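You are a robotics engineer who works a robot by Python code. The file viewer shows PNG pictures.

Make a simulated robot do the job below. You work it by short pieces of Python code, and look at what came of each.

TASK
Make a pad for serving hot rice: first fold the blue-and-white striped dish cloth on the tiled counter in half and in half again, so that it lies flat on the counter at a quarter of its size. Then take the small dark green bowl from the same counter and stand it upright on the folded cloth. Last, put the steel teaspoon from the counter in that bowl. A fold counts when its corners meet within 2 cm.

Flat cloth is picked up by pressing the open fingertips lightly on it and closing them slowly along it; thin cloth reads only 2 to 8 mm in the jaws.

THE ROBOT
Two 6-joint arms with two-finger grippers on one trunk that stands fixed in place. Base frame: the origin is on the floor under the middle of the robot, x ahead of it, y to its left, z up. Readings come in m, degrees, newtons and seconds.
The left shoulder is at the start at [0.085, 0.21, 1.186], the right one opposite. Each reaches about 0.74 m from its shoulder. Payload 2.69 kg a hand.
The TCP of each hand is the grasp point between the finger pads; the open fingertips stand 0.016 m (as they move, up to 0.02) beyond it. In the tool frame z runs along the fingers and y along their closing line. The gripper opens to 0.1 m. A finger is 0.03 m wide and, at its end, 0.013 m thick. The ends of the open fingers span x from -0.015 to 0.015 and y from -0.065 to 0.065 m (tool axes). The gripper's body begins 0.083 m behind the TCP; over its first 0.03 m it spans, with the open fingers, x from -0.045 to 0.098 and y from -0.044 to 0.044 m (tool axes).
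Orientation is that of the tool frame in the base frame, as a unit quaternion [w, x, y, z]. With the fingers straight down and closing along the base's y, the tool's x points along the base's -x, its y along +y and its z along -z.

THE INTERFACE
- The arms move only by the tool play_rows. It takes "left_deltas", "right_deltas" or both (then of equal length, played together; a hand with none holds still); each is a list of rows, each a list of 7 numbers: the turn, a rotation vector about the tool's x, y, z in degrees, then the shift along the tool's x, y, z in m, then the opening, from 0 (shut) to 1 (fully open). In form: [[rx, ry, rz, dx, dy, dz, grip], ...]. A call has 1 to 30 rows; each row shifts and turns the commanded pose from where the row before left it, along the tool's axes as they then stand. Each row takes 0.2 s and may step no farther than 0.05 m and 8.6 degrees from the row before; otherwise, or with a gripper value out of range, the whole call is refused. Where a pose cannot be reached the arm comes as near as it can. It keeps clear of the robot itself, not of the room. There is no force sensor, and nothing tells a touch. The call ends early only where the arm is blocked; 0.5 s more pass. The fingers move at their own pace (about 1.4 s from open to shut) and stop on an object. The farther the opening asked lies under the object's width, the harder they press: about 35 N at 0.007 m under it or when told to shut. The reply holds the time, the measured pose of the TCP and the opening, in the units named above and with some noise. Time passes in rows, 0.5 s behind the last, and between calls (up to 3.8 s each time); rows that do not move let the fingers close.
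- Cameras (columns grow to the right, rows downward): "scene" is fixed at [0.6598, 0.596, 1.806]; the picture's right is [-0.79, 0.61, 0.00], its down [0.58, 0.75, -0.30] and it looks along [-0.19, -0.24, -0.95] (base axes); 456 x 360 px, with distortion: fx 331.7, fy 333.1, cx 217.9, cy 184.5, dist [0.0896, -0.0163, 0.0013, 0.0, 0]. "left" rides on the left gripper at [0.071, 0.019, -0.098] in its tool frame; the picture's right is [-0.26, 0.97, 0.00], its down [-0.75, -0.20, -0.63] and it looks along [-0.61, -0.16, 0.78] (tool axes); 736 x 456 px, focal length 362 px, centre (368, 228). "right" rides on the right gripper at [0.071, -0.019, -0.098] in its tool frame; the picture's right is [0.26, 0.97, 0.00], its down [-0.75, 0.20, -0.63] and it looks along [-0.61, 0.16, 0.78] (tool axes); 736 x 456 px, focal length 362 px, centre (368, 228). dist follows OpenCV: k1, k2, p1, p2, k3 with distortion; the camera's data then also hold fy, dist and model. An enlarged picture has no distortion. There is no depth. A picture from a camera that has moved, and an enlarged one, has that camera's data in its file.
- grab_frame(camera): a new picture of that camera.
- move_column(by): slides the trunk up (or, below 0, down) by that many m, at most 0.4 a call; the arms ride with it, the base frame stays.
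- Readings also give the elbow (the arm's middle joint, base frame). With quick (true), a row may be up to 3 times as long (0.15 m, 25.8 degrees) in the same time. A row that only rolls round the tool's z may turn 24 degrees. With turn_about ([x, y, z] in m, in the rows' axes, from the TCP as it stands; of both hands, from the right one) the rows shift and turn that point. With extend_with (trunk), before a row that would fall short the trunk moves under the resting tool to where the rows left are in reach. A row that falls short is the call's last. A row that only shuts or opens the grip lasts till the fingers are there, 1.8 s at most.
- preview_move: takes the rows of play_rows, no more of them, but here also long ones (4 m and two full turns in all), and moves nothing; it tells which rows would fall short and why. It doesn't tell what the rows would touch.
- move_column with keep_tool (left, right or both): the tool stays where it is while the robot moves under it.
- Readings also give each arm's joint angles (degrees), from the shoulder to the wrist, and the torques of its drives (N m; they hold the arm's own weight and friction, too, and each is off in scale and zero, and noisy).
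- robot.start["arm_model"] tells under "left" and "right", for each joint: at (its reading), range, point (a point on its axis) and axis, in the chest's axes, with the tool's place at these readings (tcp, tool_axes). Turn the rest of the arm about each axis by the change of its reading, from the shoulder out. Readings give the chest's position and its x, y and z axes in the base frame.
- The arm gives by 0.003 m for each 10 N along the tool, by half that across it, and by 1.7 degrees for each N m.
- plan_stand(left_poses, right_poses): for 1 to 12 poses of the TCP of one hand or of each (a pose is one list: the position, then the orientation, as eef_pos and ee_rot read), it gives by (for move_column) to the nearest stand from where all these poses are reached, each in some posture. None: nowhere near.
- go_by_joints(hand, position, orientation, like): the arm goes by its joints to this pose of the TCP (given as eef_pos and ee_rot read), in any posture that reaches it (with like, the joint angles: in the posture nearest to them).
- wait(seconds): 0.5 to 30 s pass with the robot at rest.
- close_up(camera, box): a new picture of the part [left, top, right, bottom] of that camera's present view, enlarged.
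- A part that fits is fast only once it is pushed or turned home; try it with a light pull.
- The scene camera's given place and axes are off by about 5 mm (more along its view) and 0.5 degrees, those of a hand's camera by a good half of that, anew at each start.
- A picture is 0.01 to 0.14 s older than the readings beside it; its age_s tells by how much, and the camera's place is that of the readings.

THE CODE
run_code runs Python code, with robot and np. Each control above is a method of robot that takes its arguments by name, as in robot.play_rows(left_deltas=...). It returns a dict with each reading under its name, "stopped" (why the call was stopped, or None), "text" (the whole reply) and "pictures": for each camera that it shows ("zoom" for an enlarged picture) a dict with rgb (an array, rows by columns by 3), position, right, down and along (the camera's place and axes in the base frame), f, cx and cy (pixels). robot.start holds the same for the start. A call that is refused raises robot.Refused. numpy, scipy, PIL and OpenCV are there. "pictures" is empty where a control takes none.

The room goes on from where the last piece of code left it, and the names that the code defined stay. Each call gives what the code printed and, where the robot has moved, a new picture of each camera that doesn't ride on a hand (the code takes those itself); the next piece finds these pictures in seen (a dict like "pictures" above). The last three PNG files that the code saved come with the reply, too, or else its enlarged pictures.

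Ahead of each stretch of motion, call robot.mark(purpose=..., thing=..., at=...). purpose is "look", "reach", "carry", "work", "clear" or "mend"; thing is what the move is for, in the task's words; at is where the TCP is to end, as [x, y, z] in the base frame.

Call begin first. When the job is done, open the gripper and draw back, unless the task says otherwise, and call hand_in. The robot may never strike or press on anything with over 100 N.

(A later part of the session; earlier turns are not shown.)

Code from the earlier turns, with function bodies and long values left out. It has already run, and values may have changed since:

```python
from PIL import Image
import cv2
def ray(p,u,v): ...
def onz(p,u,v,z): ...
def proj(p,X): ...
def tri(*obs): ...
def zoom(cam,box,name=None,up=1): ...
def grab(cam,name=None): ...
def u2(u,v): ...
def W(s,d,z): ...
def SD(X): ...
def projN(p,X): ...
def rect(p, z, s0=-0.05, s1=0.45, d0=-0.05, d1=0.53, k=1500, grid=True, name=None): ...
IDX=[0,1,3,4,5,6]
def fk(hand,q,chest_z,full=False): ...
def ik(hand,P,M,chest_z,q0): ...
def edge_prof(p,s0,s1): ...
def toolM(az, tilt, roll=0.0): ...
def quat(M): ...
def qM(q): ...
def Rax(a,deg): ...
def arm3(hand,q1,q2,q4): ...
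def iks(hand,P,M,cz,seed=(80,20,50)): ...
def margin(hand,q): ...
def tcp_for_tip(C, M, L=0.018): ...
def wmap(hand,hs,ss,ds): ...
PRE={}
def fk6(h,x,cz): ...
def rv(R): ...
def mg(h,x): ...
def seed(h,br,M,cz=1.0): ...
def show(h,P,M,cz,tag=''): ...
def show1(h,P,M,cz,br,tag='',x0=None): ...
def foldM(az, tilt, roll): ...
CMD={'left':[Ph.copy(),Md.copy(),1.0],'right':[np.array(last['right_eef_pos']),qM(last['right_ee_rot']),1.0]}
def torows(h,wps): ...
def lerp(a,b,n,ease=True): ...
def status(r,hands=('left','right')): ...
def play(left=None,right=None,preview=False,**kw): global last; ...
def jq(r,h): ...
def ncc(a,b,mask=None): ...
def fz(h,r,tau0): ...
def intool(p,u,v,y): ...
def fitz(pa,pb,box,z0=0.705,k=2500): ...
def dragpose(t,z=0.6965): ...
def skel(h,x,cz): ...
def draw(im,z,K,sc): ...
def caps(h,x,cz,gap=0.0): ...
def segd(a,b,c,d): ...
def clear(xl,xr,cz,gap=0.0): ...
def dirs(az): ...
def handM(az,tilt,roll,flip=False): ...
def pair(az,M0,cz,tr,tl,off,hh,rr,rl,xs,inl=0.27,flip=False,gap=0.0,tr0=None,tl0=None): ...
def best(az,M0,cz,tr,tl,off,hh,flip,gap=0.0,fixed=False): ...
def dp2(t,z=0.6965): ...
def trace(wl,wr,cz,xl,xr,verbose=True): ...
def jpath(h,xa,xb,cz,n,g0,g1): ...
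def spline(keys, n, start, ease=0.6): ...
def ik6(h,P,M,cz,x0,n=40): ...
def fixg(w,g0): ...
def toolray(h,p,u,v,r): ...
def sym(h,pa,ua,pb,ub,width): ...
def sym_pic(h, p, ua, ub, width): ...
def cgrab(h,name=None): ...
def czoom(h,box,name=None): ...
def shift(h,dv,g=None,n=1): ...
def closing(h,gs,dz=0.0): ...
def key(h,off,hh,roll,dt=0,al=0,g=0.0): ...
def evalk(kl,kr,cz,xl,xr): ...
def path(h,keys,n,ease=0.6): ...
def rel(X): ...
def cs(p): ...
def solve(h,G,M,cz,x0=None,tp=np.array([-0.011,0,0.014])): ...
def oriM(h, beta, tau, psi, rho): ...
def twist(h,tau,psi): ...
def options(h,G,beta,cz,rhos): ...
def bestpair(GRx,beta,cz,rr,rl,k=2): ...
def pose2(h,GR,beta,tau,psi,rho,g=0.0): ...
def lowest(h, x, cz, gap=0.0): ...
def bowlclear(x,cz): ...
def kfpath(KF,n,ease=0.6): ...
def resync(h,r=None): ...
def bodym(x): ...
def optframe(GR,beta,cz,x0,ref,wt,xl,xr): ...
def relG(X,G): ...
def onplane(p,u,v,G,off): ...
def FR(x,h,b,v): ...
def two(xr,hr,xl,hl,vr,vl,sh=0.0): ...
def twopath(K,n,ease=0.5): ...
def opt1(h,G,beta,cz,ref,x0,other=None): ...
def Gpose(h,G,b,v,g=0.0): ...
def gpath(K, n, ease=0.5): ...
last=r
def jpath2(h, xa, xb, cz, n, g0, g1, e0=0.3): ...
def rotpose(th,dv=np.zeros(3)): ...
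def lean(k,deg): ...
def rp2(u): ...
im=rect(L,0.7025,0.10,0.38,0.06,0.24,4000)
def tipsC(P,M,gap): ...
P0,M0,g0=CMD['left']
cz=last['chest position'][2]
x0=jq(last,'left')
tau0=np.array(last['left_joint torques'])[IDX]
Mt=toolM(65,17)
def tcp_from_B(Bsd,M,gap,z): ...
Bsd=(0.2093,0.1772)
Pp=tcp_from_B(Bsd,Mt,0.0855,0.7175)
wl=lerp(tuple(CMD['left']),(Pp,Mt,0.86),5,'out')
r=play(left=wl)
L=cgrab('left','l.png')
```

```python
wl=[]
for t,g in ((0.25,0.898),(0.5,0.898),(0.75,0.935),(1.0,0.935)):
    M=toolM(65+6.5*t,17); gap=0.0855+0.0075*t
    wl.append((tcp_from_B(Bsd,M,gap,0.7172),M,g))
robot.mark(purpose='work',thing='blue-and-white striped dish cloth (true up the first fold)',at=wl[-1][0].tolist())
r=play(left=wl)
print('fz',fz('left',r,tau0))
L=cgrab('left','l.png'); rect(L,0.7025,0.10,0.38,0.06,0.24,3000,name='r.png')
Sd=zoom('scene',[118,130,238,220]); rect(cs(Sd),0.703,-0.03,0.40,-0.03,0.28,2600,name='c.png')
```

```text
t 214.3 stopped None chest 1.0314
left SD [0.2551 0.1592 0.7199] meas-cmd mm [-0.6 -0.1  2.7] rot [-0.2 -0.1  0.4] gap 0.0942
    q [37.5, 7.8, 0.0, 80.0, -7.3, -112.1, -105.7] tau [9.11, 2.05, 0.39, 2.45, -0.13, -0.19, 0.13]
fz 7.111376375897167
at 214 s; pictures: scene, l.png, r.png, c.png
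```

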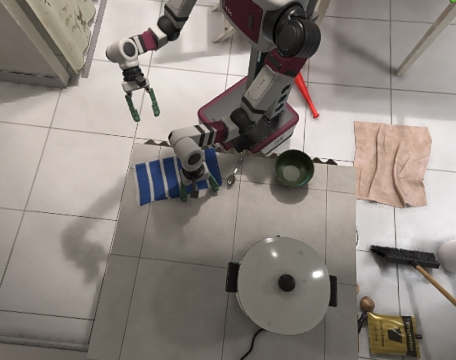

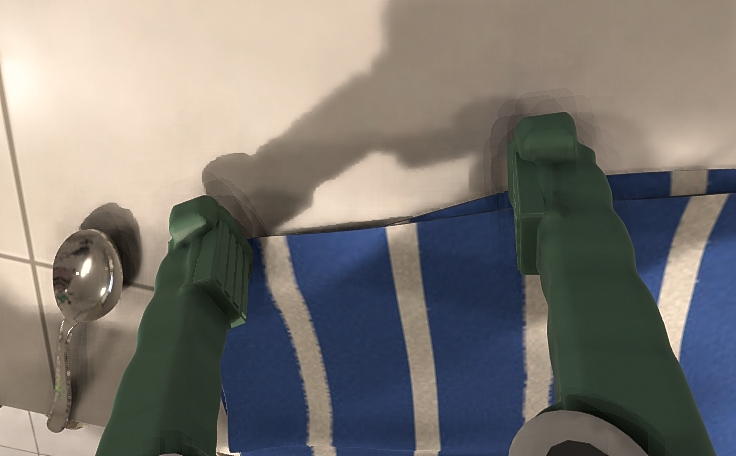

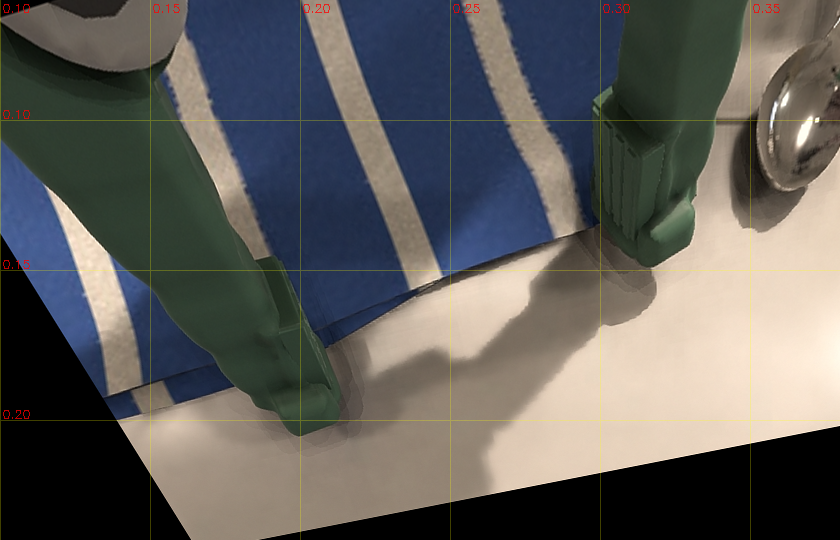

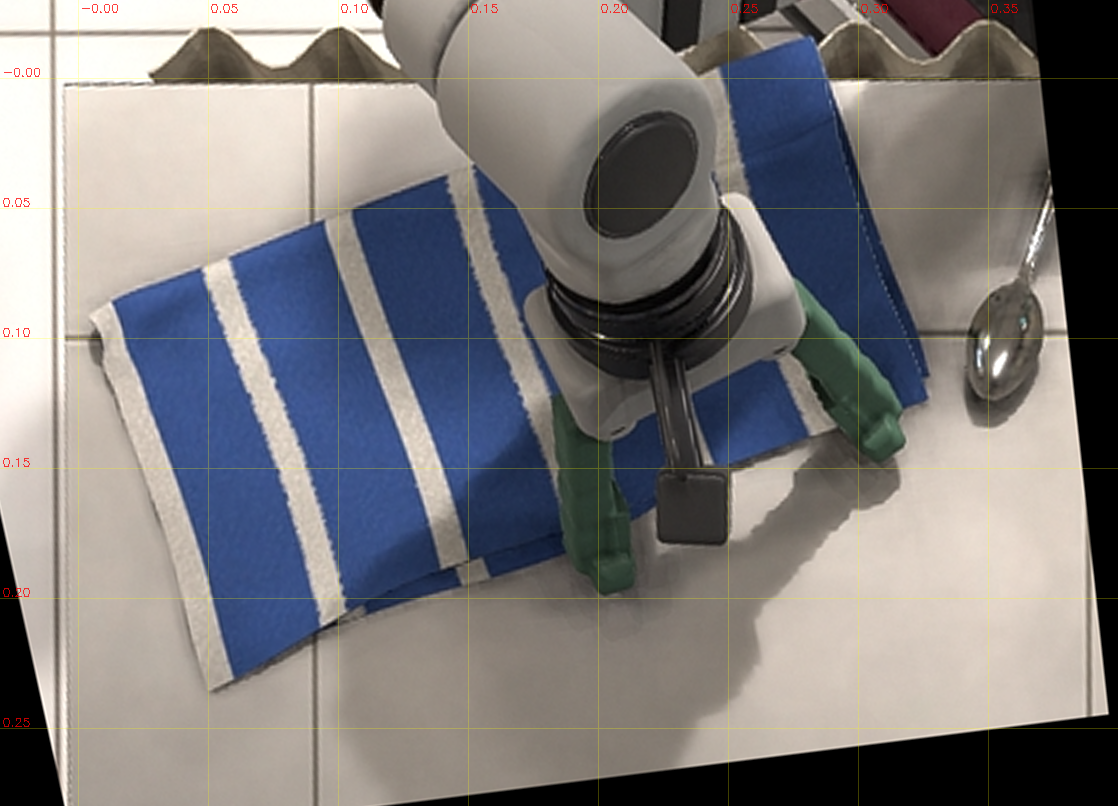

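```python
wl=[]
for t in (0.5,1.0):
    M=toolM(71.5+1.0*t,17); gap=0.093+0.006*t
    wl.append((tcp_from_B(Bsd,M,gap,0.7170),M,1.0))
robot.mark(purpose='work',thing='blue-and-white striped dish cloth (true up the first fold)',at=wl[-1][0].tolist())
r=play(left=wl)
print('fz',fz('left',r,tau0))
L=cgrab('left','l.png'); rect(L,0.7025,0.10,0.38,0.06,0.24,3000,name='r.png')
Sd=zoom('scene',[118,130,238,220]); rect(cs(Sd),0.703,-0.03,0.40,-0.03,0.28,2600,name='c.png')
```

```text
t 215.3 stopped None chest 1.0314
left SD [0.2561 0.1561 0.7189] meas-cmd mm [-0.3 -1.7  1.9] rot [-0.3 -0.1  0.2] gap 0.1
    q [37.0, 7.5, 0.0, 80.9, -7.7, -112.8, -104.8] tau [9.38, 2.14, 0.19, 2.87, -0.29, -0.09, 0.09]
fz 6.263107207389526
at 215 s; pictures: scene, l.png, r.png, c.png
```

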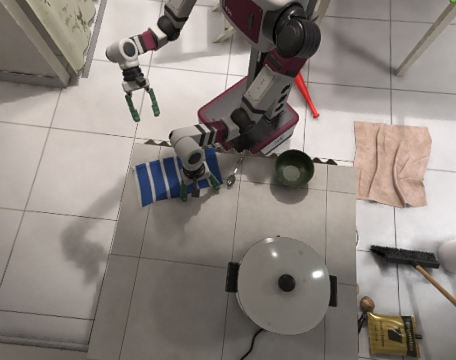

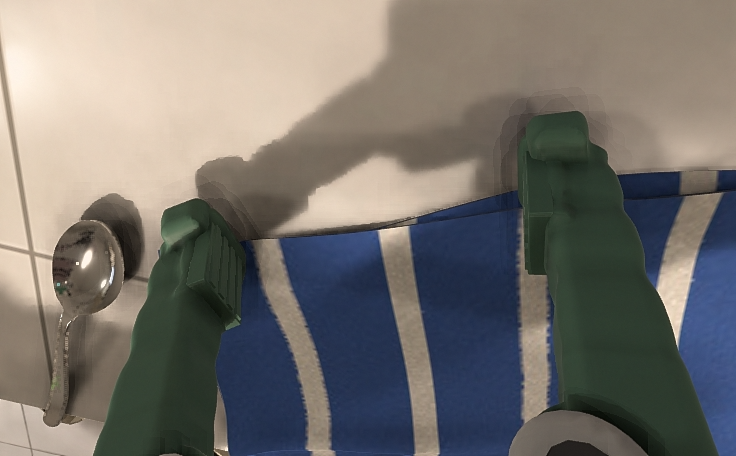

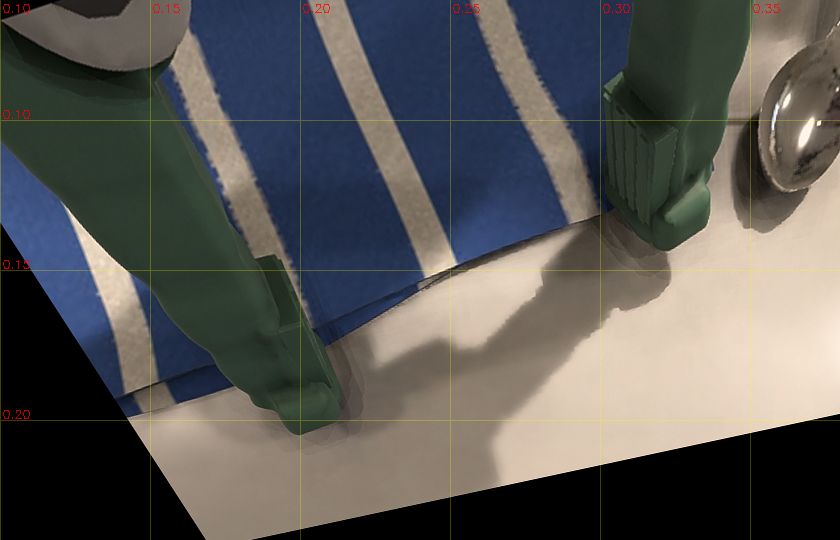

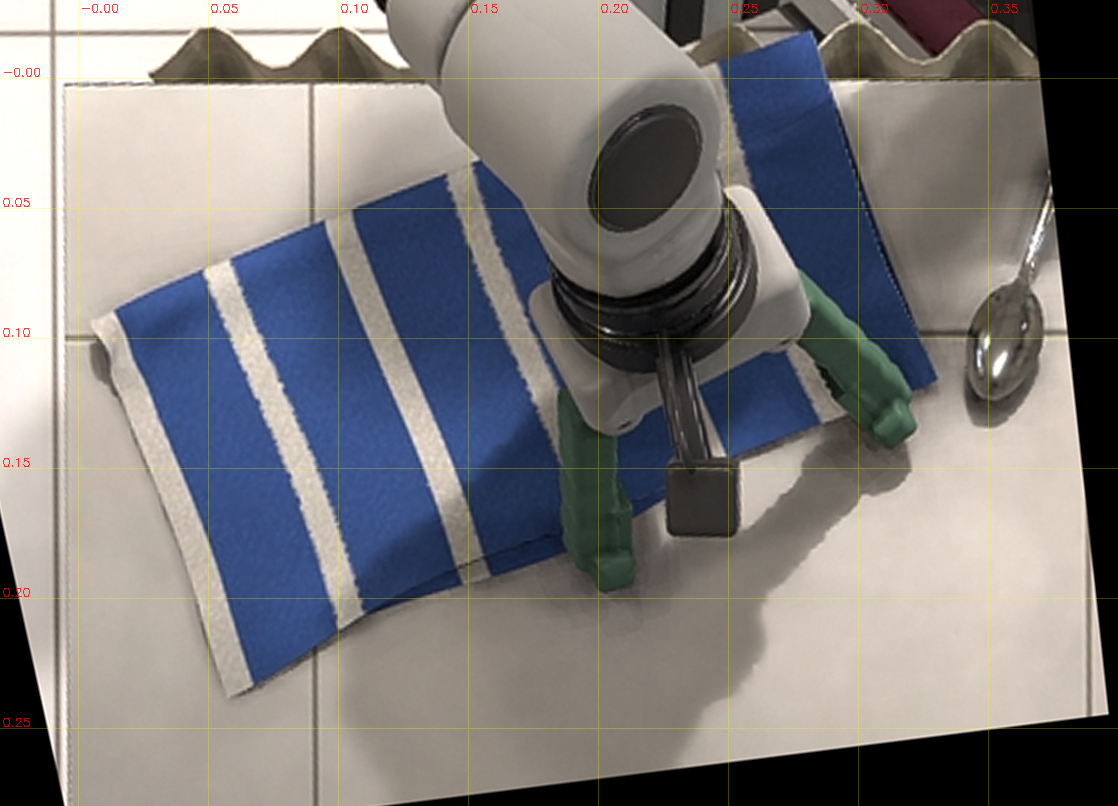

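```python
N0=W(0.143,0.037,0); gam=66
def pose2(N,g,off,z,rollL=0,rollR=0,tl=0,tr=50,aL=0.125,aR=0.022,dR=2):
    a,nl=dirs(g)
    GL=N+a*aL+nl*off+[0,0,z]; GR=N+a*aR+nl*off+[0,0,z]
    return (GL,foldM(g,tl,rollL)),(GR,Rax(a,rollR)@toolM(g+dR,tr))
def chk(lbl,kl,kr,cz,gap=0.0):
    sl=solve('left',kl[0],kl[1],cz); sr=solve('right',kr[0],kr[1],cz)
    if sl is None or sr is None: print(lbl,'fail',sl is None,sr is None); return
    print(lbl,'L',sl[0].round(0).astype(int),'m%.0f b%.0f'%(sl[1],bodym(sl[0])),'R',sr[0].round(0).astype(int),'m%.0f'%sr[1],clear(sl[0],sr[0],cz,gap),lowest('left',sl[0],cz,gap)[0],lowest('right',sr[0],cz,gap)[0])
for cz in (1.031,1.07):
    print('cz',cz)
    for tl in (0,-8,8):
        chk('pinch tl%d'%tl,*pose2(N0,gam,0,0.705,tl=tl),cz,0.05)
        chk(' top',*pose2(N0,gam,0.04,0.87,tl=tl),cz)
        for ro in (0,20,35): chk(' end ro%d'%ro,*pose2(N0,gam,-0.075,0.715,ro,ro,tl=tl),cz)
```

```text
cz 1.031
pinch tl0 L [  52   12   57   15 -107 -106] m8 b28 R [  39  -16   58 -149   63  -57] m7 (np.float64(0.035), 'fore', 'cam') 0.033 0.026
 top L [  58   22   84   31 -139  -94] m-24 b40 R [  49  -20   84 -156   92  -34] m3 (np.float64(0.031), 'fore', 'cam') 0.171 0.191
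 end ro0 fail True False
 end ro20 fail True True
 end ro35 fail True True
pinch tl-8 L [  55   16   49   25 -105 -107] m10 b33 R [  39  -16   58 -149   63  -57] m7 (np.float64(0.06), 'fore', 'cam') 0.031 0.026
 top L [  59   27   80   45 -137  -89] m-22 b45 R [  49  -20   84 -156   92  -34] m3 (np.float64(0.059), 'fore', 'cam') 0.182 0.191
 end ro0 fail True False
 end ro20 fail True True
 end ro35 fail True True
pinch tl8 L [  49    8   62    4 -107 -106] m8 b24 R [  39  -16   58 -149   63  -57] m7 (np.float64(0.01), 'fore', 'cam') 0.034 0.026
 top L [  58   17   86   15 -139 -101] m-24 b35 R [  49  -20   84 -156   92  -34] m3 (np.float64(0.0), 'fore', 'cam') 0.16 0.191
 end ro0 fail True False
 end ro20 fail True True
 end ro35 fail True True
cz 1.07
pinch tl0 L [  51   11   49   13  -99 -107] m16 b27 R [  38  -15   48 -145   55  -64] m8 (np.float64(0.04), 'fore', 'cam') 0.033 0.026
 top L [  54   20   84   27 -135  -97] m-20 b37 R [  43  -21   83 -158   87  -40] m2 (np.float64(0.03), 'fore', 'cam') 0.186 0.191
 end ro0 fail True True
 end ro20 fail True True
 end ro35 fail True True
pinch tl-8 L [  56   15   38   23  -96 -110] m19 b32 R [  38  -15   48 -145   55  -64] m8 (np.float64(0.065), 'fore', 'cam') 0.031 0.026
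 top L [  55   25   80   40 -133  -92] m-18 b42 R [  43  -21   83 -158   87  -40] m2 (np.float64(0.058), 'fore', 'cam') 0.196 0.191
 end ro0 fail True True
 end ro20 fail True True
 end ro35 fail True True
pinch tl8 L [  48    7   55    3  -99 -106] m16 b22 R [  38  -15   48 -145   55  -64] m8 (np.float64(0.015), 'fore', 'cam') 0.034 0.026
 top L [  53   15   86   12 -135 -103] m-20 b31 R [  43  -21   83 -158   87  -40] m2 (np.float64(-0.0), 'fore', 'cam') 0.174 0.191
 end ro0 fail True True
 end ro20 fail True True
 end ro35 fail True True
at 215 s; pictures: none, as the robot has not moved
```

```python
import time
print(PRE['left']['rg'].tolist()); print(PRE['right']['rg'].tolist())
t0=time.time()
def best_L(N,g,z,cz,roll,tls=(-10,0,10,20),aL=0.125):
    a,nl=dirs(g); out=[]
    for tl in tls:
        s=solve('left',N+a*aL+[0,0,z],foldM(g,tl,roll),cz)
        if s is not None: out.append((min(s[1],bodym(s[0])),tl,s[0]))
    return out
def best_R(N,g,z,cz,roll,trs=(40,50,60),aR=0.022):
    a,nl=dirs(g); out=[]
    for tr in trs:
        s=solve('right',N+a*aR+[0,0,z],Rax(a,roll)@toolM(g+2,tr),cz)
        if s is not None: out.append((s[1],tr,s[0]))
    return out
def pair(N,g,z,cz,rl,rr):
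    b=(-99,)
    Rs=best_R(N,g,z,cz,rr)
    if not Rs: return (-99,'R')
    for ml,tl,xl in best_L(N,g,z,cz,rl):
        for mr,tr,xr in Rs:
            if min(ml,mr)<=b[0]: continue
            c=clear(xl,xr,cz)[0]; sc=min(ml,mr,(c-0.015)*300)
            if sc>b[0]: b=(round(sc),tl,tr,round(ml),round(mr),float(c))
    return b
for cz in (1.0,1.05,1.10):
  for g in (45,55,66):
    for s_ in (0.08,0.11,0.14):
        print('R-lay',cz,g,s_,[pair(W(s_,0.035 if g==45 else 0.05,0),g,0.715,cz,ro,ro) for ro in (0,20)])
print(time.time()-t0)
```

```text
[[-66.0, 170.0], [-23.0, 147.0], [2.0, 144.0], [-164.0, 164.0], [-115.0, 115.0], [-172.0, 172.0]]
[[-66.0, 170.0], [-23.0, 147.0], [2.0, 144.0], [-164.0, 164.0], [-115.0, 115.0], [-172.0, 172.0]]
R-lay 1.0 45 0.08 [(-6, 20, 60, 17, 10, -0.004), (-99,)]
R-lay 1.0 45 0.11 [(0, 10, 60, 22, 4, 0.015), (-99,)]
R-lay 1.0 45 0.14 [(-1, 0, 60, 17, -1, 0.033), (-99,)]
R-lay 1.0 55 0.08 [(-5, 20, 60, 16, 13, -0.001), (-99,)]
R-lay 1.0 55 0.11 [(2, 10, 60, 19, 9, 0.022), (-99,)]
R-lay 1.0 55 0.14 [(4, 0, 60, 13, 4, 0.044), (-99,)]
R-lay 1.0 66 0.08 [(6, 10, 60, 19, 16, 0.035), (-99,)]
R-lay 1.0 66 0.11 [(12, 0, 60, 12, 12, 0.061), (-99,)]
R-lay 1.0 66 0.14 [(7, -10, 60, 7, 8, 0.085), (-99,)]
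R-lay 1.05 45 0.08 [(-99,), (-99,)]
R-lay 1.05 45 0.11 [(-6, 20, 60, 18, 5, -0.006), (-99,)]
R-lay 1.05 45 0.14 [(0, 10, 60, 22, 0, 0.014), (-99,)]
R-lay 1.05 55 0.08 [(-99,), (-99,)]
R-lay 1.05 55 0.11 [(6, 10, 60, 9, 9, 0.034), (-99,)]
R-lay 1.05 55 0.14 [(5, 0, 50, 9, 5, 0.038), (-99,)]
R-lay 1.05 66 0.08 [(-3, 20, 60, 14, 16, 0.006), (-99, 'R')]
R-lay 1.05 66 0.11 [(12, 0, 60, 14, 12, 0.069), (-99,)]
R-lay 1.05 66 0.14 [(8, 0, 60, 14, 8, 0.06), (-99,)]
R-lay 1.1 45 0.08 [(-99,), (-99,)]
R-lay 1.1 45 0.11 [(-2, 20, 60, 9, 6, 0.008), (-99,)]
R-lay 1.1 45 0.14 [(2, 10, 60, 15, 2, 0.032), (-99,)]
R-lay 1.1 55 0.08 [(-99,), (-99, 'R')]
R-lay 1.1 55 0.11 [(-2, 20, 60, 7, 9, 0.009), (-99,)]
R-lay 1.1 55 0.14 [(6, 10, 60, 18, 6, 0.034), (-99,)]
R-lay 1.1 66 0.08 [(-99,), (-99, 'R')]
R-lay 1.1 66 0.11 [(8, 10, 60, 10, 9, 0.043), (-99, 'R')]
R-lay 1.1 66 0.14 [(9, 0, 50, 20, 9, 0.047), (-99, 'R')]
4.871898889541626
at 215 s; pictures: none, as the robot has not moved
```

```python
t0=time.time()
def best_R(N,g,z,cz,roll,trs=(40,50,60,68),aR=0.022):
    a,nl=dirs(g); out=[]
    for tr in trs:
        s=solve('right',N+a*aR+[0,0,z],Rax(a,roll)@toolM(g+2,tr),cz)
        if s is not None: out.append((s[1],tr,s[0]))
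    return out
for cz in (1.03,1.10):
  for g in (55,66,77):
    for s_ in (0.17,0.20,0.23):
        print('L-lay',cz,g,s_,[pair(W(s_,0.025,0),g,0.715,cz,ro,ro) for ro in (0,-20,-35)])
for cz in (1.03,1.10,1.16):
  for g in (55,66,77):
    print('top',cz,g,[pair(W(s_,d_,0),g,0.87,cz,0,0) for s_,d_ in ((0.05,0.08),(0.09,0.06),(0.13,0.04))])
print(time.time()-t0)
```

```text
L-lay 1.03 55 0.17 [(-1, -10, 68, 7, -1, 0.078), (-7, -10, 68, 12, -7, 0.09), (-11, -10, 68, 14, -11, 0.09)]
L-lay 1.03 55 0.2 [(-7, 10, 68, 2, -7, 0.021), (-14, 20, 68, 15, -14, 0.003), (-18, -10, 68, 14, -18, 0.09)]
L-lay 1.03 55 0.23 [(-13, -10, 40, -3, -13, 0.019), (-21, 20, 68, 14, -21, 0.002), (-26, 20, 68, 20, -26, 0.017)]
L-lay 1.03 66 0.17 [(1, 10, 60, 1, 4, 0.02), (-1, 20, 68, 12, -1, 0.012), (-5, 20, 68, 9, -5, 0.021)]
L-lay 1.03 66 0.2 [(-3, 10, 68, -3, -1, 0.036), (-6, -10, 68, 12, -6, 0.09), (-11, 20, 68, 12, -11, 0.02)]
L-lay 1.03 66 0.23 [(-6, -10, 68, -5, -6, 0.09), (-12, -10, 68, 13, -12, 0.09), (-17, 20, 68, 15, -17, 0.021)]
L-lay 1.03 77 0.17 [(-1, 20, 68, 0, 8, 0.013), (4, 10, 68, 7, 4, 0.056), (1, 20, 68, 3, 1, 0.024)]
L-lay 1.03 77 0.2 [(-3, 20, 68, -3, 4, 0.01), (0, -10, 68, 9, 0, 0.09), (-4, 20, 68, 6, -4, 0.023)]
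L-lay 1.03 77 0.23 [(-5, 20, 68, -5, -1, 0.008), (-6, 20, 68, 7, -6, 0.016), (-9, -10, 68, 10, -9, 0.09)]
L-lay 1.1 55 0.17 [(1, 10, 68, 19, 1, 0.038), (-3, -10, 68, 24, -3, 0.09), (-7, -10, 68, 31, -7, 0.09)]
L-lay 1.1 55 0.2 [(-3, 10, 68, 16, -3, 0.031), (-8, 20, 68, 12, -8, 0.012), (-12, -10, 68, 30, -12, 0.09)]
L-lay 1.1 55 0.23 [(-7, -10, 68, 11, -7, 0.076), (-12, -10, 68, 20, -12, 0.09), (-17, -10, 68, 30, -17, 0.09)]
L-lay 1.1 66 0.17 [(5, 10, 68, 15, 5, 0.047), (2, -10, 68, 23, 2, 0.09), (-2, 20, 68, 6, -2, 0.027)]
L-lay 1.1 66 0.2 [(2, -10, 68, 10, 2, 0.09), (-3, 20, 68, 9, -3, 0.018), (-6, 20, 68, 8, -6, 0.026)]
L-lay 1.1 66 0.23 [(-2, -10, 68, 7, -2, 0.09), (-7, 20, 68, 11, -7, 0.017), (-10, -10, 68, 26, -10, 0.09)]
L-lay 1.1 77 0.17 [(9, -10, 60, 9, 9, 0.088), (6, -10, 68, 22, 6, 0.09), (3, 10, 68, 8, 3, 0.064)]
L-lay 1.1 77 0.2 [(5, 10, 68, 7, 5, 0.052), (2, 20, 68, 6, 2, 0.023), (-1, 20, 68, 2, -1, 0.027)]
L-lay 1.1 77 0.23 [(2, -10, 68, 5, 2, 0.09), (-2, 20, 68, 8, -2, 0.022), (-5, 20, 68, 4, -5, 0.027)]
top 1.03 55 [(-99,), (-4, 20, 68, 10, 14, 0.0), (-4, 0, 50, -4, 6, 0.013)]
top 1.03 66 [(-99,), (3, 10, 68, 3, 17, 0.042), (-10, -10, 40, -10, 12, 0.036)]
top 1.03 77 [(-99,), (-3, -10, 40, -3, 19, 0.051), (-16, 20, 50, -16, 15, -0.033)]
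top 1.1 55 [(-99,), (-3, 20, 68, 18, 12, 0.006), (4, 0, 60, 4, 6, 0.039)]
top 1.1 66 [(-99,), (10, 10, 68, 11, 15, 0.047), (-2, -10, 40, -2, 9, 0.038)]
top 1.1 77 [(-99, 'R'), (4, -10, 68, 4, 18, 0.09), (-7, 20, 60, -7, 14, -0.006)]
top 1.16 55 [(-99,), (0, 20, 68, 17, 11, 0.015), (6, 0, 60, 14, 6, 0.047)]
top 1.16 66 [(-99,), (12, 10, 68, 18, 14, 0.054), (7, -10, 68, 7, 10, 0.09)]
top 1.16 77 [(-99, 'R'), (15, -10, 60, 16, 15, 0.088), (1, 20, 68, 2, 13, 0.017)]
7.3656439781188965
at 215 s; pictures: none, as the robot has not moved
```

```python
t0=time.time()
def sc1(N,g,z,cz,rl,rr,tl,tr,aL=0.125,aR=0.022,full=False):
    a,nl=dirs(g)
    sl=solve('left',N+a*aL+[0,0,z],foldM(g,tl,rl),cz); sr=solve('right',N+a*aR+[0,0,z],Rax(a,rr)@toolM(g,tr),cz)
    if sl is None or sr is None: return -99 if not full else (sl is None,sr is None)
    c=clear(sl[0],sr[0],cz)[0]
    if full: return (sl[0].round(0).astype(int).tolist(),round(sl[1]),round(bodym(sl[0])),sr[0].round(0).astype(int).tolist(),round(sr[1]),float(c))
    return round(min(sl[1],bodym(sl[0])+3,sr[1],(c-0.015)*300))
res=[]
for g in (77,86,95,104):
  a,nl=dirs(g)
  for cz in (1.03,1.07,1.11,1.15):
    for s_,d_ in ((0.14,0.02),(0.17,0.02),(0.20,0.02),(0.17,0.045)):
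      Nf=W(s_,d_,0)
      for tl,tr in ((0,50),(-10,50),(0,60),(-10,60),(10,60),(-20,50)):
        e=sc1(Nf,g,0.715,cz,-20,-15,tl,tr)
        if e<0: continue
        t=max((sc1(Nf-nl*0.14,g,0.86,cz,ro,ro,tl,tr),ro) for ro in (0,-15,-30))
        res.append((min(e,t[0]),g,cz,s_,d_,tl,tr,e,t))
res.sort(reverse=True)
for x in res[:25]: print(x)
print(time.time()-t0)
```

```text
(9, 86, 1.07, 0.14, 0.02, 0, 50, 9, (12, -30))
(9, 86, 1.07, 0.14, 0.02, -10, 50, 9, (14, -30))
(9, 86, 1.07, 0.14, 0.02, -20, 50, 9, (14, -30))
(9, 77, 1.11, 0.14, 0.02, 0, 60, 9, (18, -30))
(9, 77, 1.11, 0.14, 0.02, -10, 60, 9, (18, -30))
(8, 86, 1.03, 0.14, 0.02, -20, 50, 8, (19, -30))
(8, 77, 1.15, 0.14, 0.02, 0, 50, 8, (13, -30))
(8, 77, 1.15, 0.14, 0.02, -10, 50, 8, (16, -30))
(8, 77, 1.15, 0.14, 0.02, -20, 50, 8, (16, -30))
(8, 77, 1.11, 0.14, 0.02, 10, 60, 8, (9, -30))
(8, 77, 1.07, 0.14, 0.02, 10, 60, 8, (8, -15))
(8, 77, 1.07, 0.14, 0.02, 0, 60, 8, (19, -30))
(8, 77, 1.07, 0.14, 0.02, -10, 60, 8, (20, -30))
(8, 77, 1.03, 0.14, 0.02, -10, 60, 8, (19, -30))
(7, 86, 1.07, 0.17, 0.02, 10, 60, 7, (9, -30))
(7, 86, 1.07, 0.17, 0.02, 0, 60, 7, (14, -30))
(7, 86, 1.07, 0.17, 0.02, -10, 60, 7, (15, -30))
(7, 86, 1.03, 0.14, 0.02, 10, 60, 7, (9, -30))
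(7, 77, 1.11, 0.14, 0.02, 0, 50, 7, (12, -30))
(7, 77, 1.11, 0.14, 0.02, -10, 50, 7, (18, -30))
(7, 77, 1.11, 0.14, 0.02, -20, 50, 7, (18, -30))
(7, 77, 1.03, 0.14, 0.02, 10, 60, 7, (8, -15))
(6, 86, 1.11, 0.17, 0.02, 0, 50, 6, (12, -30))
(6, 86, 1.11, 0.17, 0.02, -10, 50, 6, (15, -30))
(6, 86, 1.11, 0.17, 0.02, -20, 50, 6, (15, -30))
24.837475061416626
at 215 s; pictures: none, as the robot has not moved
```

```python
robot.mark(purpose='clear',thing='blue-and-white striped dish cloth',at=(CMD['left'][0]+[0,0,0.04]).tolist())
last=robot.move_column(by=0.04)
resync('left'); resync('right'); status(last)
L=cgrab('left','l.png'); rect(L,0.7025,0.0,0.38,0.0,0.26,2800,name='r.png')
Sd=zoom('scene',[118,130,238,220]); rect(cs(Sd),0.703,-0.03,0.40,-0.03,0.28,2600,name='c.png')
```

```text
t 216.4 stopped None chest 1.0714
left SD [0.257  0.1556 0.756 ] meas-cmd mm [0. 0. 0.] rot [0. 0. 0.] gap 0.1
    q [36.6, 7.5, 0.0, 80.7, -7.6, -112.3, -104.7] tau [12.81, 3.16, 0.29, 4.34, -0.95, 0.01, 0.02]
right SD [ 0.0339 -0.0846  0.8051] meas-cmd mm [0. 0. 0.] rot [0. 0. 0.] gap 0.05
    q [29.1, 8.7, 0.0, 84.6, -126.9, 84.8, -55.0] tau [10.6, 0.61, -0.66, 5.1, 1.1, -0.43, 0.15]
at 216 s; pictures: scene, l.png, r.png, c.png
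```

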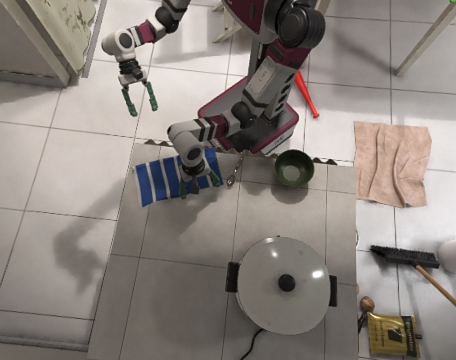

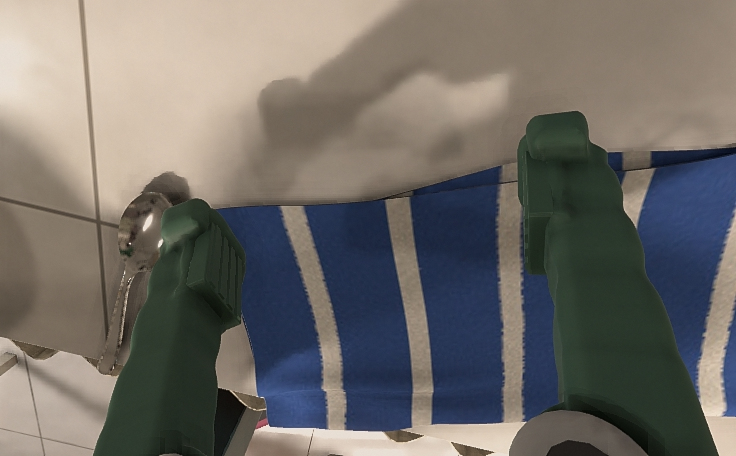

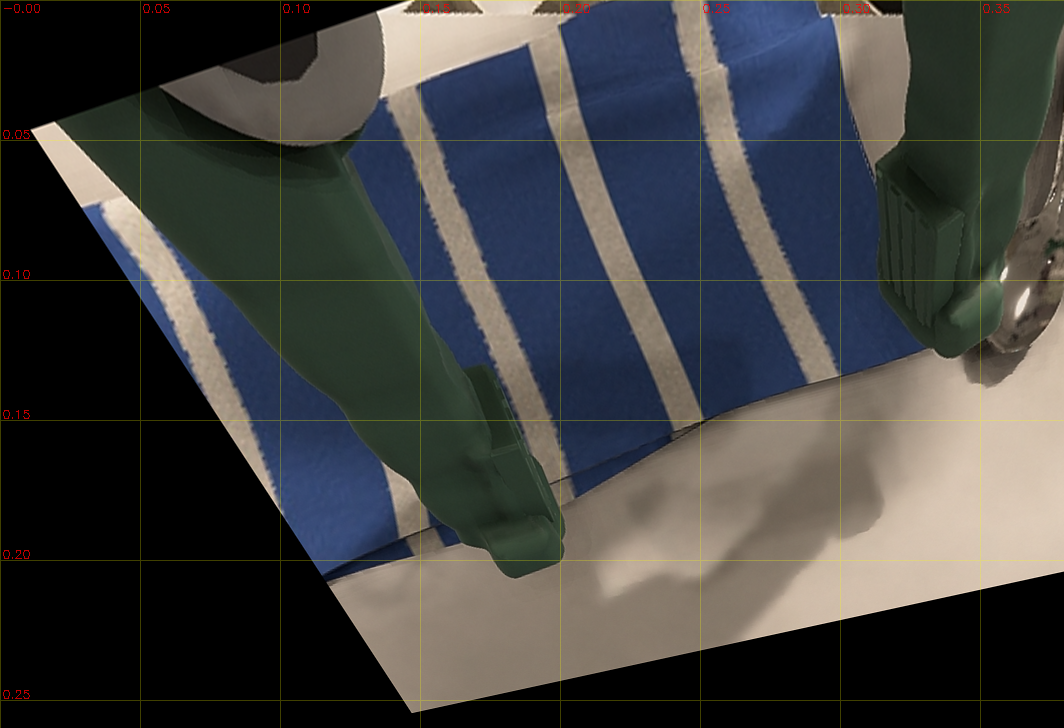

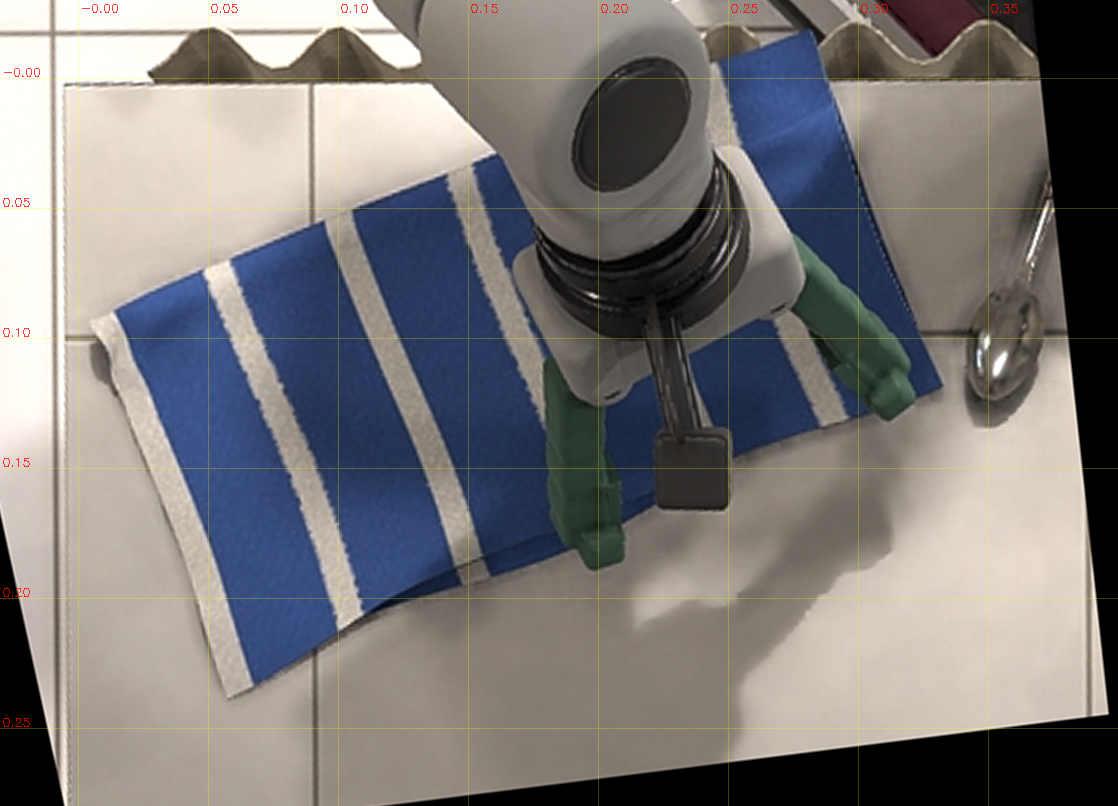

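```python
czoom('left',[230,310,520,456],'z.png')
zoom('scene',[128,150,168,212],'z2.png')
zoom('scene',[190,140,240,200],'z3.png')
```

```text
at 216 s; pictures: z.png, z2.png, z3.png
```

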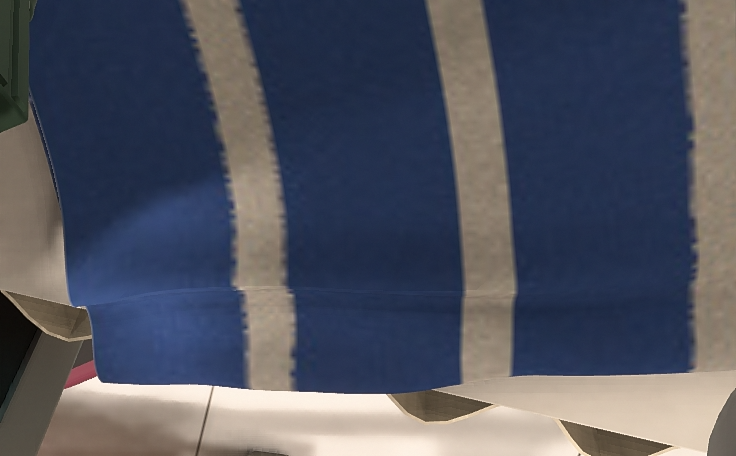

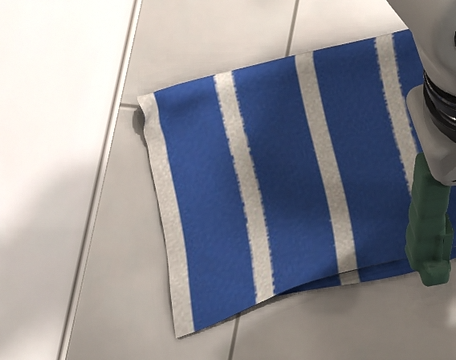

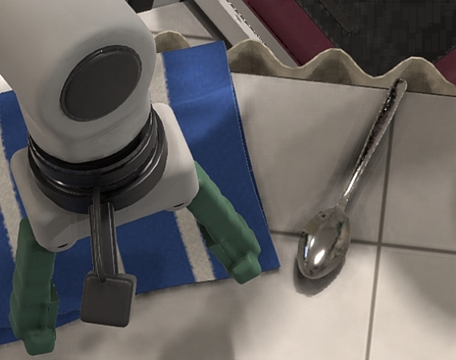

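```python
N0=W(0.141,0.036,0); gam=66.5; a2,nl2=dirs(gam)
aL,aR=0.127,0.022
ML=toolM(gam,-6); MR=toolM(gam+1,50)
cL=np.array([0.010,0,0.0194]); cR=np.array([-0.011,0,0.0194])   # contact point (between the tips) in the tool frame
GL=N0+a2*aL+[0,0,0.7025]; GR=N0+a2*aR+[0,0,0.7025]
PL=GL-ML@cL; PR=GR-MR@cR
print(SD(PL),SD(PR))
up=np.array([0,0,1.0])
wl=spline([(PL+up*0.024,ML,0.5)],10,CMD['left'])
wr=spline([(PR+up*0.04-a2*0.035-nl2*0.02,MR,0.5),(PR+up*0.024,MR,0.5)],10,CMD['right'])
cz=last['chest position'][2]
trace(wl,wr,cz,jq(last,'left'),jq(last,'right'))
pr=play(left=wl,right=wr,preview=True)
```

```text
[0.1846 0.1468 0.7228] [0.1461 0.0493 0.7234]
0 L [  37    8   80   -6 -113 -104] m2 e0.000 R [  30    7   83 -129   84  -55] m30 e0.000 elz 0.86 0.166 fore-cam
1 L [  38    8   78   -3 -113 -104] m2 e0.000 R [  30    4   81 -131   83  -55] m27 e0.000 elz 0.87 0.152 fore-cam
2 L [  40    9   76    0 -113 -104] m2 e0.000 R [  31    2   79 -134   81  -56] m25 e0.000 elz 0.87 0.136 fore-cam
3 L [  41    9   74    3 -112 -103] m3 e0.000 R [  32   -2   76 -137   78  -56] m21 e0.000 elz 0.88 0.119 fore-cam
4 L [  43   10   71    7 -112 -103] m3 e0.000 R [  33   -5   73 -140   76  -57] m18 e0.000 elz 0.88 0.102 fore-cam
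5 L [  45   11   68   11 -111 -103] m4 e0.000 R [  34   -8   69 -143   72  -57] m15 e0.000 elz 0.89 0.085 fore-cam
6 L [  47   11   65   14 -110 -103] m5 e0.000 R [  35  -10   65 -145   69  -58] m13 e0.000 elz 0.90 0.071 fore-cam
7 L [  49   12   61   17 -109 -103] m6 e0.000 R [  36  -12   62 -146   66  -58] m11 e0.000 elz 0.91 0.060 fore-cam
8 L [  50   12   58   19 -108 -104] m7 e0.000 R [  37  -14   59 -147   63  -59] m9 e0.000 elz 0.92 0.052 fore-cam
9 L [  51   12   55   21 -107 -104] m8 e0.000 R [  37  -15   56 -148   61  -59] m8 e0.000 elz 0.92 0.047 fore-cam
right hand would fall short: row 9, 10 (row 9: the arm would meet the robot's body; short by 0.013 m and 0.0 degrees; the last pose is in reach with the trunk moved by -0.25 m; with extend_with the robot looks for a place from which the rows are in reach)
at 216 s; pictures: scene
```

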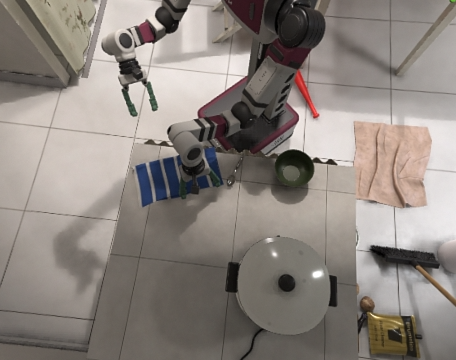

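```python
for cz in (1.03,1.07,1.11):
  for tr in (50,58,65):
    o=[]
    for dy in (0,6,12):
        M=toolM(gam+dy,tr); s=solve('right',GR+[0,0,0.004],M,cz); s2=solve('right',GR+[0,0,0.03],M,cz)
        o.append(None if s is None else (s[0][:3].round(0).astype(int).tolist(),round(s[1]),round(bodym(s[0]),1),round(bodym(s2[0]),1)))
    print(cz,tr,o)
# probe the real body limit of the right arm with previews
cz=last['chest position'][2]
def probeR(P,M):
    n=14; w=lerp(tuple(CMD['right']),(P,M,0.5),n,False)
    r=robot.preview_move(right_deltas=torows('right',w)); t=r['text']
    x=jq(last,'right'); xs=[]
    for k in w: x,e,_=ik6('right',k[0],k[1],cz,x,60); xs.append(x)
    import re
    m=re.search(r'row (\d+):',t)
    if not m: return 'ok',xs[-1][:3].round(1),round(bodym(xs[-1]),1)
    i=int(m.group(1))-1
    return t[m.end():m.end()+45],xs[i-1][:3].round(1),round(bodym(xs[i-1]),1),xs[i][:3].round(1),round(bodym(xs[i]),1)
for tr,dy,dz in ((50,0,0.0),(58,0,0),(58,6,0),(65,0,0),(65,6,0),(58,6,0.1)):
    M=toolM(gam+dy,tr); print(tr,dy,dz,probeR(GR-M@cR+[0,0,dz],M))
```

```text
1.03 50 [([38, -16, 60], 7, np.float64(-3.9), np.float64(-3.7)), ([41, -14, 54], 9, np.float64(-0.7), np.float64(-0.4)), ([46, -12, 46], 11, np.float64(2.3), np.float64(2.6))]
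1.03 58 [([33, -15, 59], 8, np.float64(-4.8), np.float64(-4.7)), ([37, -13, 53], 10, np.float64(-1.4), np.float64(-1.2)), ([42, -11, 45], 12, np.float64(1.9), np.float64(2.0))]
1.03 65 [([30, -15, 57], 8, np.float64(-5.5), np.float64(-5.6)), ([35, -13, 50], 10, np.float64(-1.9), np.float64(-1.9)), ([40, -11, 42], 12, np.float64(1.5), np.float64(1.5))]
1.07 50 [([37, -15, 50], 8, np.float64(-3.6), np.float64(-3.9)), ([41, -13, 43], 10, np.float64(-0.5), np.float64(-0.7)), ([46, -12, 35], 11, np.float64(2.6), np.float64(2.3))]
1.07 58 [([33, -15, 49], 8, np.float64(-4.3), np.float64(-4.7)), ([38, -13, 42], 10, np.float64(-1.0), np.float64(-1.3)), ([43, -11, 32], 12, np.float64(2.3), np.float64(1.9))]
1.07 65 [([31, -15, 45], 8, np.float64(-5.0), np.float64(-5.4)), ([36, -13, 37], 10, np.float64(-1.4), np.float64(-1.8)), ([43, -11, 27], 12, np.float64(2.2), np.float64(1.6))]
1.11 50 [([39, -15, 36], 8, np.float64(-2.3), np.float64(-3.2)), ([45, -13, 27], 10, np.float64(0.8), np.float64(-0.1)), ([53, -12, 11], -1, np.float64(4.4), np.float64(3.0))]
1.11 58 [([36, -15, 33], 8, np.float64(-3.1), np.float64(-4.0)), ([42, -13, 24], 10, np.float64(0.2), np.float64(-0.7)), None]
1.11 65 [([35, -15, 28], 8, np.float64(-3.8), np.float64(-4.6)), ([42, -13, 16], 4, np.float64(0.0), np.float64(-1.1)), None]
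50 0 0.0 (" the arm would meet the robot's body; short b", array([ 32.5, -11.8,  63.2]), np.float64(-1.4), array([ 33.5, -13. ,  59.7]), np.float64(-2.4))
58 0 0 (" the arm would meet the robot's body; short b", array([ 29.5, -11.2,  62. ]), np.float64(-1.7), array([ 30.2, -12.4,  58.4]), np.float64(-2.8))
58 6 0 ('ok', array([ 37.1, -12.7,  42.4]), np.float64(-0.9))
65 0 0 (" the arm would meet the robot's body; short b", array([ 27.4, -10.9,  59.8]), np.float64(-2.0), array([ 28.1, -12.2,  55.7]), np.float64(-3.1))
65 6 0 ('ok', array([ 35.4, -12.5,  38.2]), np.float64(-1.3))
58 6 0.1 ('ok', array([ 39.1, -12.8,  65.3]), np.float64(-0.5))
at 216 s; pictures: scene
```

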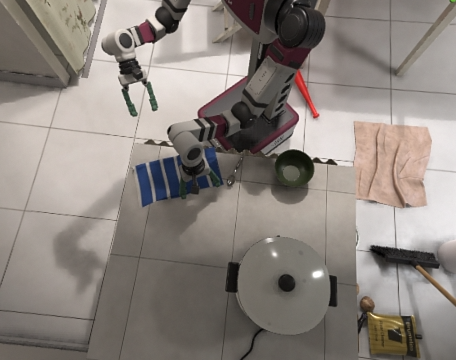

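```python
t0=time.time()
DY=7
def sc1(N,g,z,cz,rl,rr,tl,tr,full=False):
    a,nl=dirs(g)
    sl=solve('left',N+a*aL+[0,0,z],foldM(g,tl,rl),cz,tp=np.array([0.010,0,0.014])); sr=solve('right',N+a*aR+[0,0,z],Rax(a,rr)@toolM(g+DY,tr),cz)
    if sl is None or sr is None: return -99 if not full else (sl is None,sr is None)
    c=clear(sl[0],sr[0],cz)[0]
    if full: return (sl[0].round(0).astype(int).tolist(),round(sl[1]),round(bodym(sl[0])),sr[0].round(0).astype(int).tolist(),round(sr[1]),round(bodym(sr[0]),1),float(c))
    return round(min(sl[1],(bodym(sl[0])+2)*3,(bodym(sr[0])+2)*3,sr[1],(c-0.015)*300))
res=[]
for g in (66,77,86,95,104):
  a,nl=dirs(g)
  for cz in (1.03,1.071,1.11):
    for s_,d_ in ((0.11,0.02),(0.125,0.02),(0.14,0.02),(0.17,0.02),(0.14,0.04)):
      Nf=W(s_,d_,0)
      for tl,tr in ((-6,50),(-6,42),(-14,42),(4,50),(-6,58)):
        e=sc1(Nf,g,0.715,cz,-20,-12,tl,tr)
        if e<0: continue
        t=max((sc1(Nf-nl*0.14,g,0.86,cz,ro,ro*0.6,tl,tr),ro) for ro in (-15,-30))
        res.append((min(e,t[0]),g,cz,s_,d_,tl,tr,e,t))
res.sort(reverse=True)
for x in res[:22]: print(x)
print(time.time()-t0)
```

```text
(4, 66, 1.11, 0.11, 0.02, -6, 58, 4, (11, -30))
(2, 66, 1.11, 0.11, 0.02, 4, 50, 2, (4, -30))
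(2, 66, 1.11, 0.11, 0.02, -6, 50, 2, (14, -30))
(2, 66, 1.071, 0.11, 0.02, -6, 58, 2, (16, -30))
(2, 66, 1.03, 0.11, 0.02, -6, 58, 2, (16, -30))
(1, 77, 1.03, 0.14, 0.02, -6, 58, 2, (1, -30))
(0, 66, 1.11, 0.11, 0.02, -6, 42, 0, (10, -30))
(0, 66, 1.071, 0.11, 0.02, 4, 50, 0, (4, -30))
(0, 66, 1.071, 0.11, 0.02, -6, 50, 0, (15, -30))
(0, 66, 1.03, 0.11, 0.02, 4, 50, 0, (4, -30))
(0, 66, 1.03, 0.11, 0.02, -6, 50, 0, (15, -30))
(-99, 104, 1.11, 0.17, 0.02, -6, 42, 2, (-99, -15))
(-99, 104, 1.11, 0.17, 0.02, -14, 42, 2, (-99, -15))
(-99, 104, 1.071, 0.17, 0.02, 4, 50, 5, (-99, -15))
(-99, 104, 1.071, 0.17, 0.02, -6, 50, 8, (-99, -15))
(-99, 104, 1.071, 0.17, 0.02, -6, 42, 8, (-99, -15))
(-99, 104, 1.071, 0.17, 0.02, -14, 42, 9, (-99, -15))
(-99, 104, 1.071, 0.14, 0.02, -6, 42, 10, (-99, -15))
(-99, 104, 1.071, 0.14, 0.02, -14, 42, 12, (-99, -15))
(-99, 104, 1.071, 0.125, 0.02, -6, 42, 9, (-99, -15))
(-99, 104, 1.071, 0.125, 0.02, -14, 42, 9, (-99, -15))
(-99, 104, 1.071, 0.11, 0.02, -6, 42, 0, (-99, -15))
12.00835108757019
at 216 s; pictures: none, as the robot has not moved
```

```python
t0=time.time()
tpL=np.array([0.010,0,0.014]); tpR=np.array([-0.011,0,0.014])
def mR(N,g,z,cz,rr,dy,tr):
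    a,nl=dirs(g); s=solve('right',N+a*aR+[0,0,z],Rax(a,rr)@toolM(g+dy,tr),cz)
    return -99 if s is None else round(min(s[1],(bodym(s[0])+2)*3))
def mL(N,g,z,cz,rl,tl):
    a,nl=dirs(g); s=solve('left',N+a*aL+[0,0,z],foldM(g,tl,rl),cz,tp=tpL)
    return -99 if s is None else round(min(s[1],(bodym(s[0])+2)*3))
cz=1.0714
for g in (72,77,82,87,92,97):
  a,nl=dirs(g)
  for s_,d_ in ((0.12,0.02),(0.135,0.02),(0.15,0.02),(0.165,0.02)):
    Nf=W(s_,d_,0); Nt=Nf-nl*0.145
    print(g,s_,'endR',[mR(Nf,g,0.715,cz,rr,7,50) for rr in (0,-10,-20)],'topR',[mR(Nt,g,0.85,cz,rr,dy,50) for rr,dy in ((-10,7),(-20,7),(-30,7),(-20,0),(-30,0))],
      'endL',[mL(Nf,g,0.715,cz,rl,-6) for rl in (-10,-25)],'topL',[mL(Nt,g,0.85,cz,rl,-6) for rl in (-10,-20,-30)],'s_top %.3f'%SD(Nt)[0])
print(time.time()-t0)
```

```text
72 0.12 endR [14, 5, -9] topR [-99, 3, 23, 20, 21] endL [11, 21] topL [-99, -99, 30] s_top -0.009
72 0.135 endR [12, -3, -18] topR [-99, 13, 21, 22, 19] endL [10, 20] topL [-99, 22, 26] s_top 0.006
72 0.15 endR [4, -11, -27] topR [-99, 19, 19, 20, 18] endL [8, 19] topL [-99, 22, 24] s_top 0.021
72 0.165 endR [-4, -19, -36] topR [3, 20, 17, 18, 15] endL [7, 19] topL [-99, 18, 21] s_top 0.036
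77 0.12 endR [15, 11, -3] topR [-99, -99, 10, 3, 21] endL [10, 20] topL [-99, 20, 27] s_top -0.003
77 0.135 endR [13, 4, -11] topR [-99, -99, 17, 12, 20] endL [8, 19] topL [-99, 24, 25] s_top 0.012
77 0.15 endR [11, -4, -19] topR [-99, -1, 19, 18, 18] endL [7, 19] topL [-99, 20, 22] s_top 0.027
77 0.165 endR [3, -12, -28] topR [-99, 9, 18, 18, 16] endL [6, 18] topL [-99, 16, 20] s_top 0.042
82 0.12 endR [14, 13, 4] topR [-99, -99, -99, -99, 9] endL [8, 19] topL [-99, 25, 25] s_top 0.004
82 0.135 endR [14, 10, -4] topR [-99, -99, -4, -99, 16] endL [7, 18] topL [-99, 20, 23] s_top 0.019
82 0.15 endR [12, 3, -12] topR [-99, -99, 8, -1, 18] endL [6, 18] topL [-99, 17, 20] s_top 0.034
82 0.165 endR [10, -5, -20] topR [-99, -99, 15, 9, 16] endL [5, 17] topL [16, 14, 19] s_top 0.049
87 0.12 endR [0, 14, 11] topR [-99, -99, -99, -99, -99] endL [7, 18] topL [-99, 21, 23] s_top 0.012
87 0.135 endR [8, 13, 3] topR [-99, -99, -99, -99, -4] endL [6, 18] topL [-99, 17, 21] s_top 0.027
87 0.15 endR [13, 9, -5] topR [-99, -99, -99, -99, 7] endL [4, 17] topL [17, 14, 19] s_top 0.042
87 0.165 endR [11, 2, -13] topR [-99, -99, -99, -99, 14] endL [3, 16] topL [12, 12, 17] s_top 0.057
92 0.12 endR [-99, 15, 13] topR [-99, -99, -99, -99, -99] endL [6, 18] topL [12, 17, 21] s_top 0.021
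92 0.135 endR [-99, 14, 10] topR [-99, -99, -99, -99, -99] endL [4, 17] topL [16, 15, 19] s_top 0.036
92 0.15 endR [-2, 12, 2] topR [-99, -99, -99, -99, -99] endL [3, 16] topL [12, 12, 17] s_top 0.051
92 0.165 endR [7, 9, -6] topR [-99, -99, -99, -99, -99] endL [2, 15] topL [8, 10, 15] s_top 0.066
97 0.12 endR [-99, 4, 14] topR [-99, -99, -99, -99, -99] endL [4, 17] topL [16, 14, 19] s_top 0.031
97 0.135 endR [-99, 11, 13] topR [-99, -99, -99, -99, -99] endL [3, 16] topL [11, 12, 17] s_top 0.046
97 0.15 endR [-99, 13, 9] topR [-99, -99, -99, -99, -99] endL [2, 15] topL [8, 10, 15] s_top 0.061
97 0.165 endR [-99, 11, 1] topR [-99, -99, -99, -99, -99] endL [1, 15] topL [5, 8, 13] s_top 0.076
1.7473328113555908
at 216 s; pictures: none, as the robot has not moved
```

```python
MR=toolM(gam+7,50); PR=GR-MR@cR
wl=spline([(PL+up*0.024,ML,0.5)],10,CMD['left'])
wr=spline([(PR+up*0.04-a2*0.035-nl2*0.025,MR,0.5),(PR+up*0.024,MR,0.5)],10,CMD['right'])
xl,xr=trace(wl,wr,cz,jq(last,'left'),jq(last,'right'),verbose=False); print(xl.round(0),xr.round(0),bodym(xr),clear(xl,xr,cz,0.05))
pr=play(left=wl,right=wr,preview=True)
if 'every row' in pr['text']:
    robot.mark(purpose='reach',thing='blue-and-white striped dish cloth (midline, second fold)',at=PL.tolist())
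    r=play(left=wl,right=wr)
    L=cgrab('left','l.png'); R_=cgrab('right','rr.png')
    i1=rect(L,0.7025,0.04,0.30,0.0,0.22,2600); i2=rect(R_,0.7025,0.04,0.30,0.0,0.22,2600)
    for im in (i1,i2):
        for h,c in (('left',cL),('right',cR)):
            P_=np.array(r[h+'_eef_pos']); M_=qM(r[h+'_ee_rot'])
            for y in (-0.025,0,0.025):
                s,d,z=SD(P_+M_@(c+[0,y,0])); cv2.circle(im,(int((s-0.04)*2600),int(d*2600)),4,(255,0,0),2)
    Image.fromarray(np.hstack([i1,i2])).save('r.png')
```

```text
[  51.   12.   55.   21. -107. -104.] [  41.  -13.   50. -142.   62.  -66.] -0.2107844330633668 (np.float64(0.05), 'fore', 'cam')
every row is in reach
t 218.9 stopped None chest 1.0714
left SD [0.185  0.1474 0.7465] meas-cmd mm [ 0.2  0.7 -0.3] rot [-0.   0.4  0.2] gap 0.0498
    q [51.2, 12.2, 0.0, 55.8, 20.3, -106.8, -104.1] tau [14.23, 4.09, 0.29, 4.59, -0.65, 0.01, 0.01]
right SD [0.1455 0.0489 0.7458] meas-cmd mm [-0.6 -0.4 -1.6] rot [0.3 0.3 0.1] gap 0.05
    q [41.0, -12.9, 0.0, 49.7, -141.4, 62.5, -66.1] tau [11.1, -3.23, -0.89, 5.26, 1.17, -0.47, 0.05]
at 219 s; pictures: scene, l.png, rr.png, r.png
```

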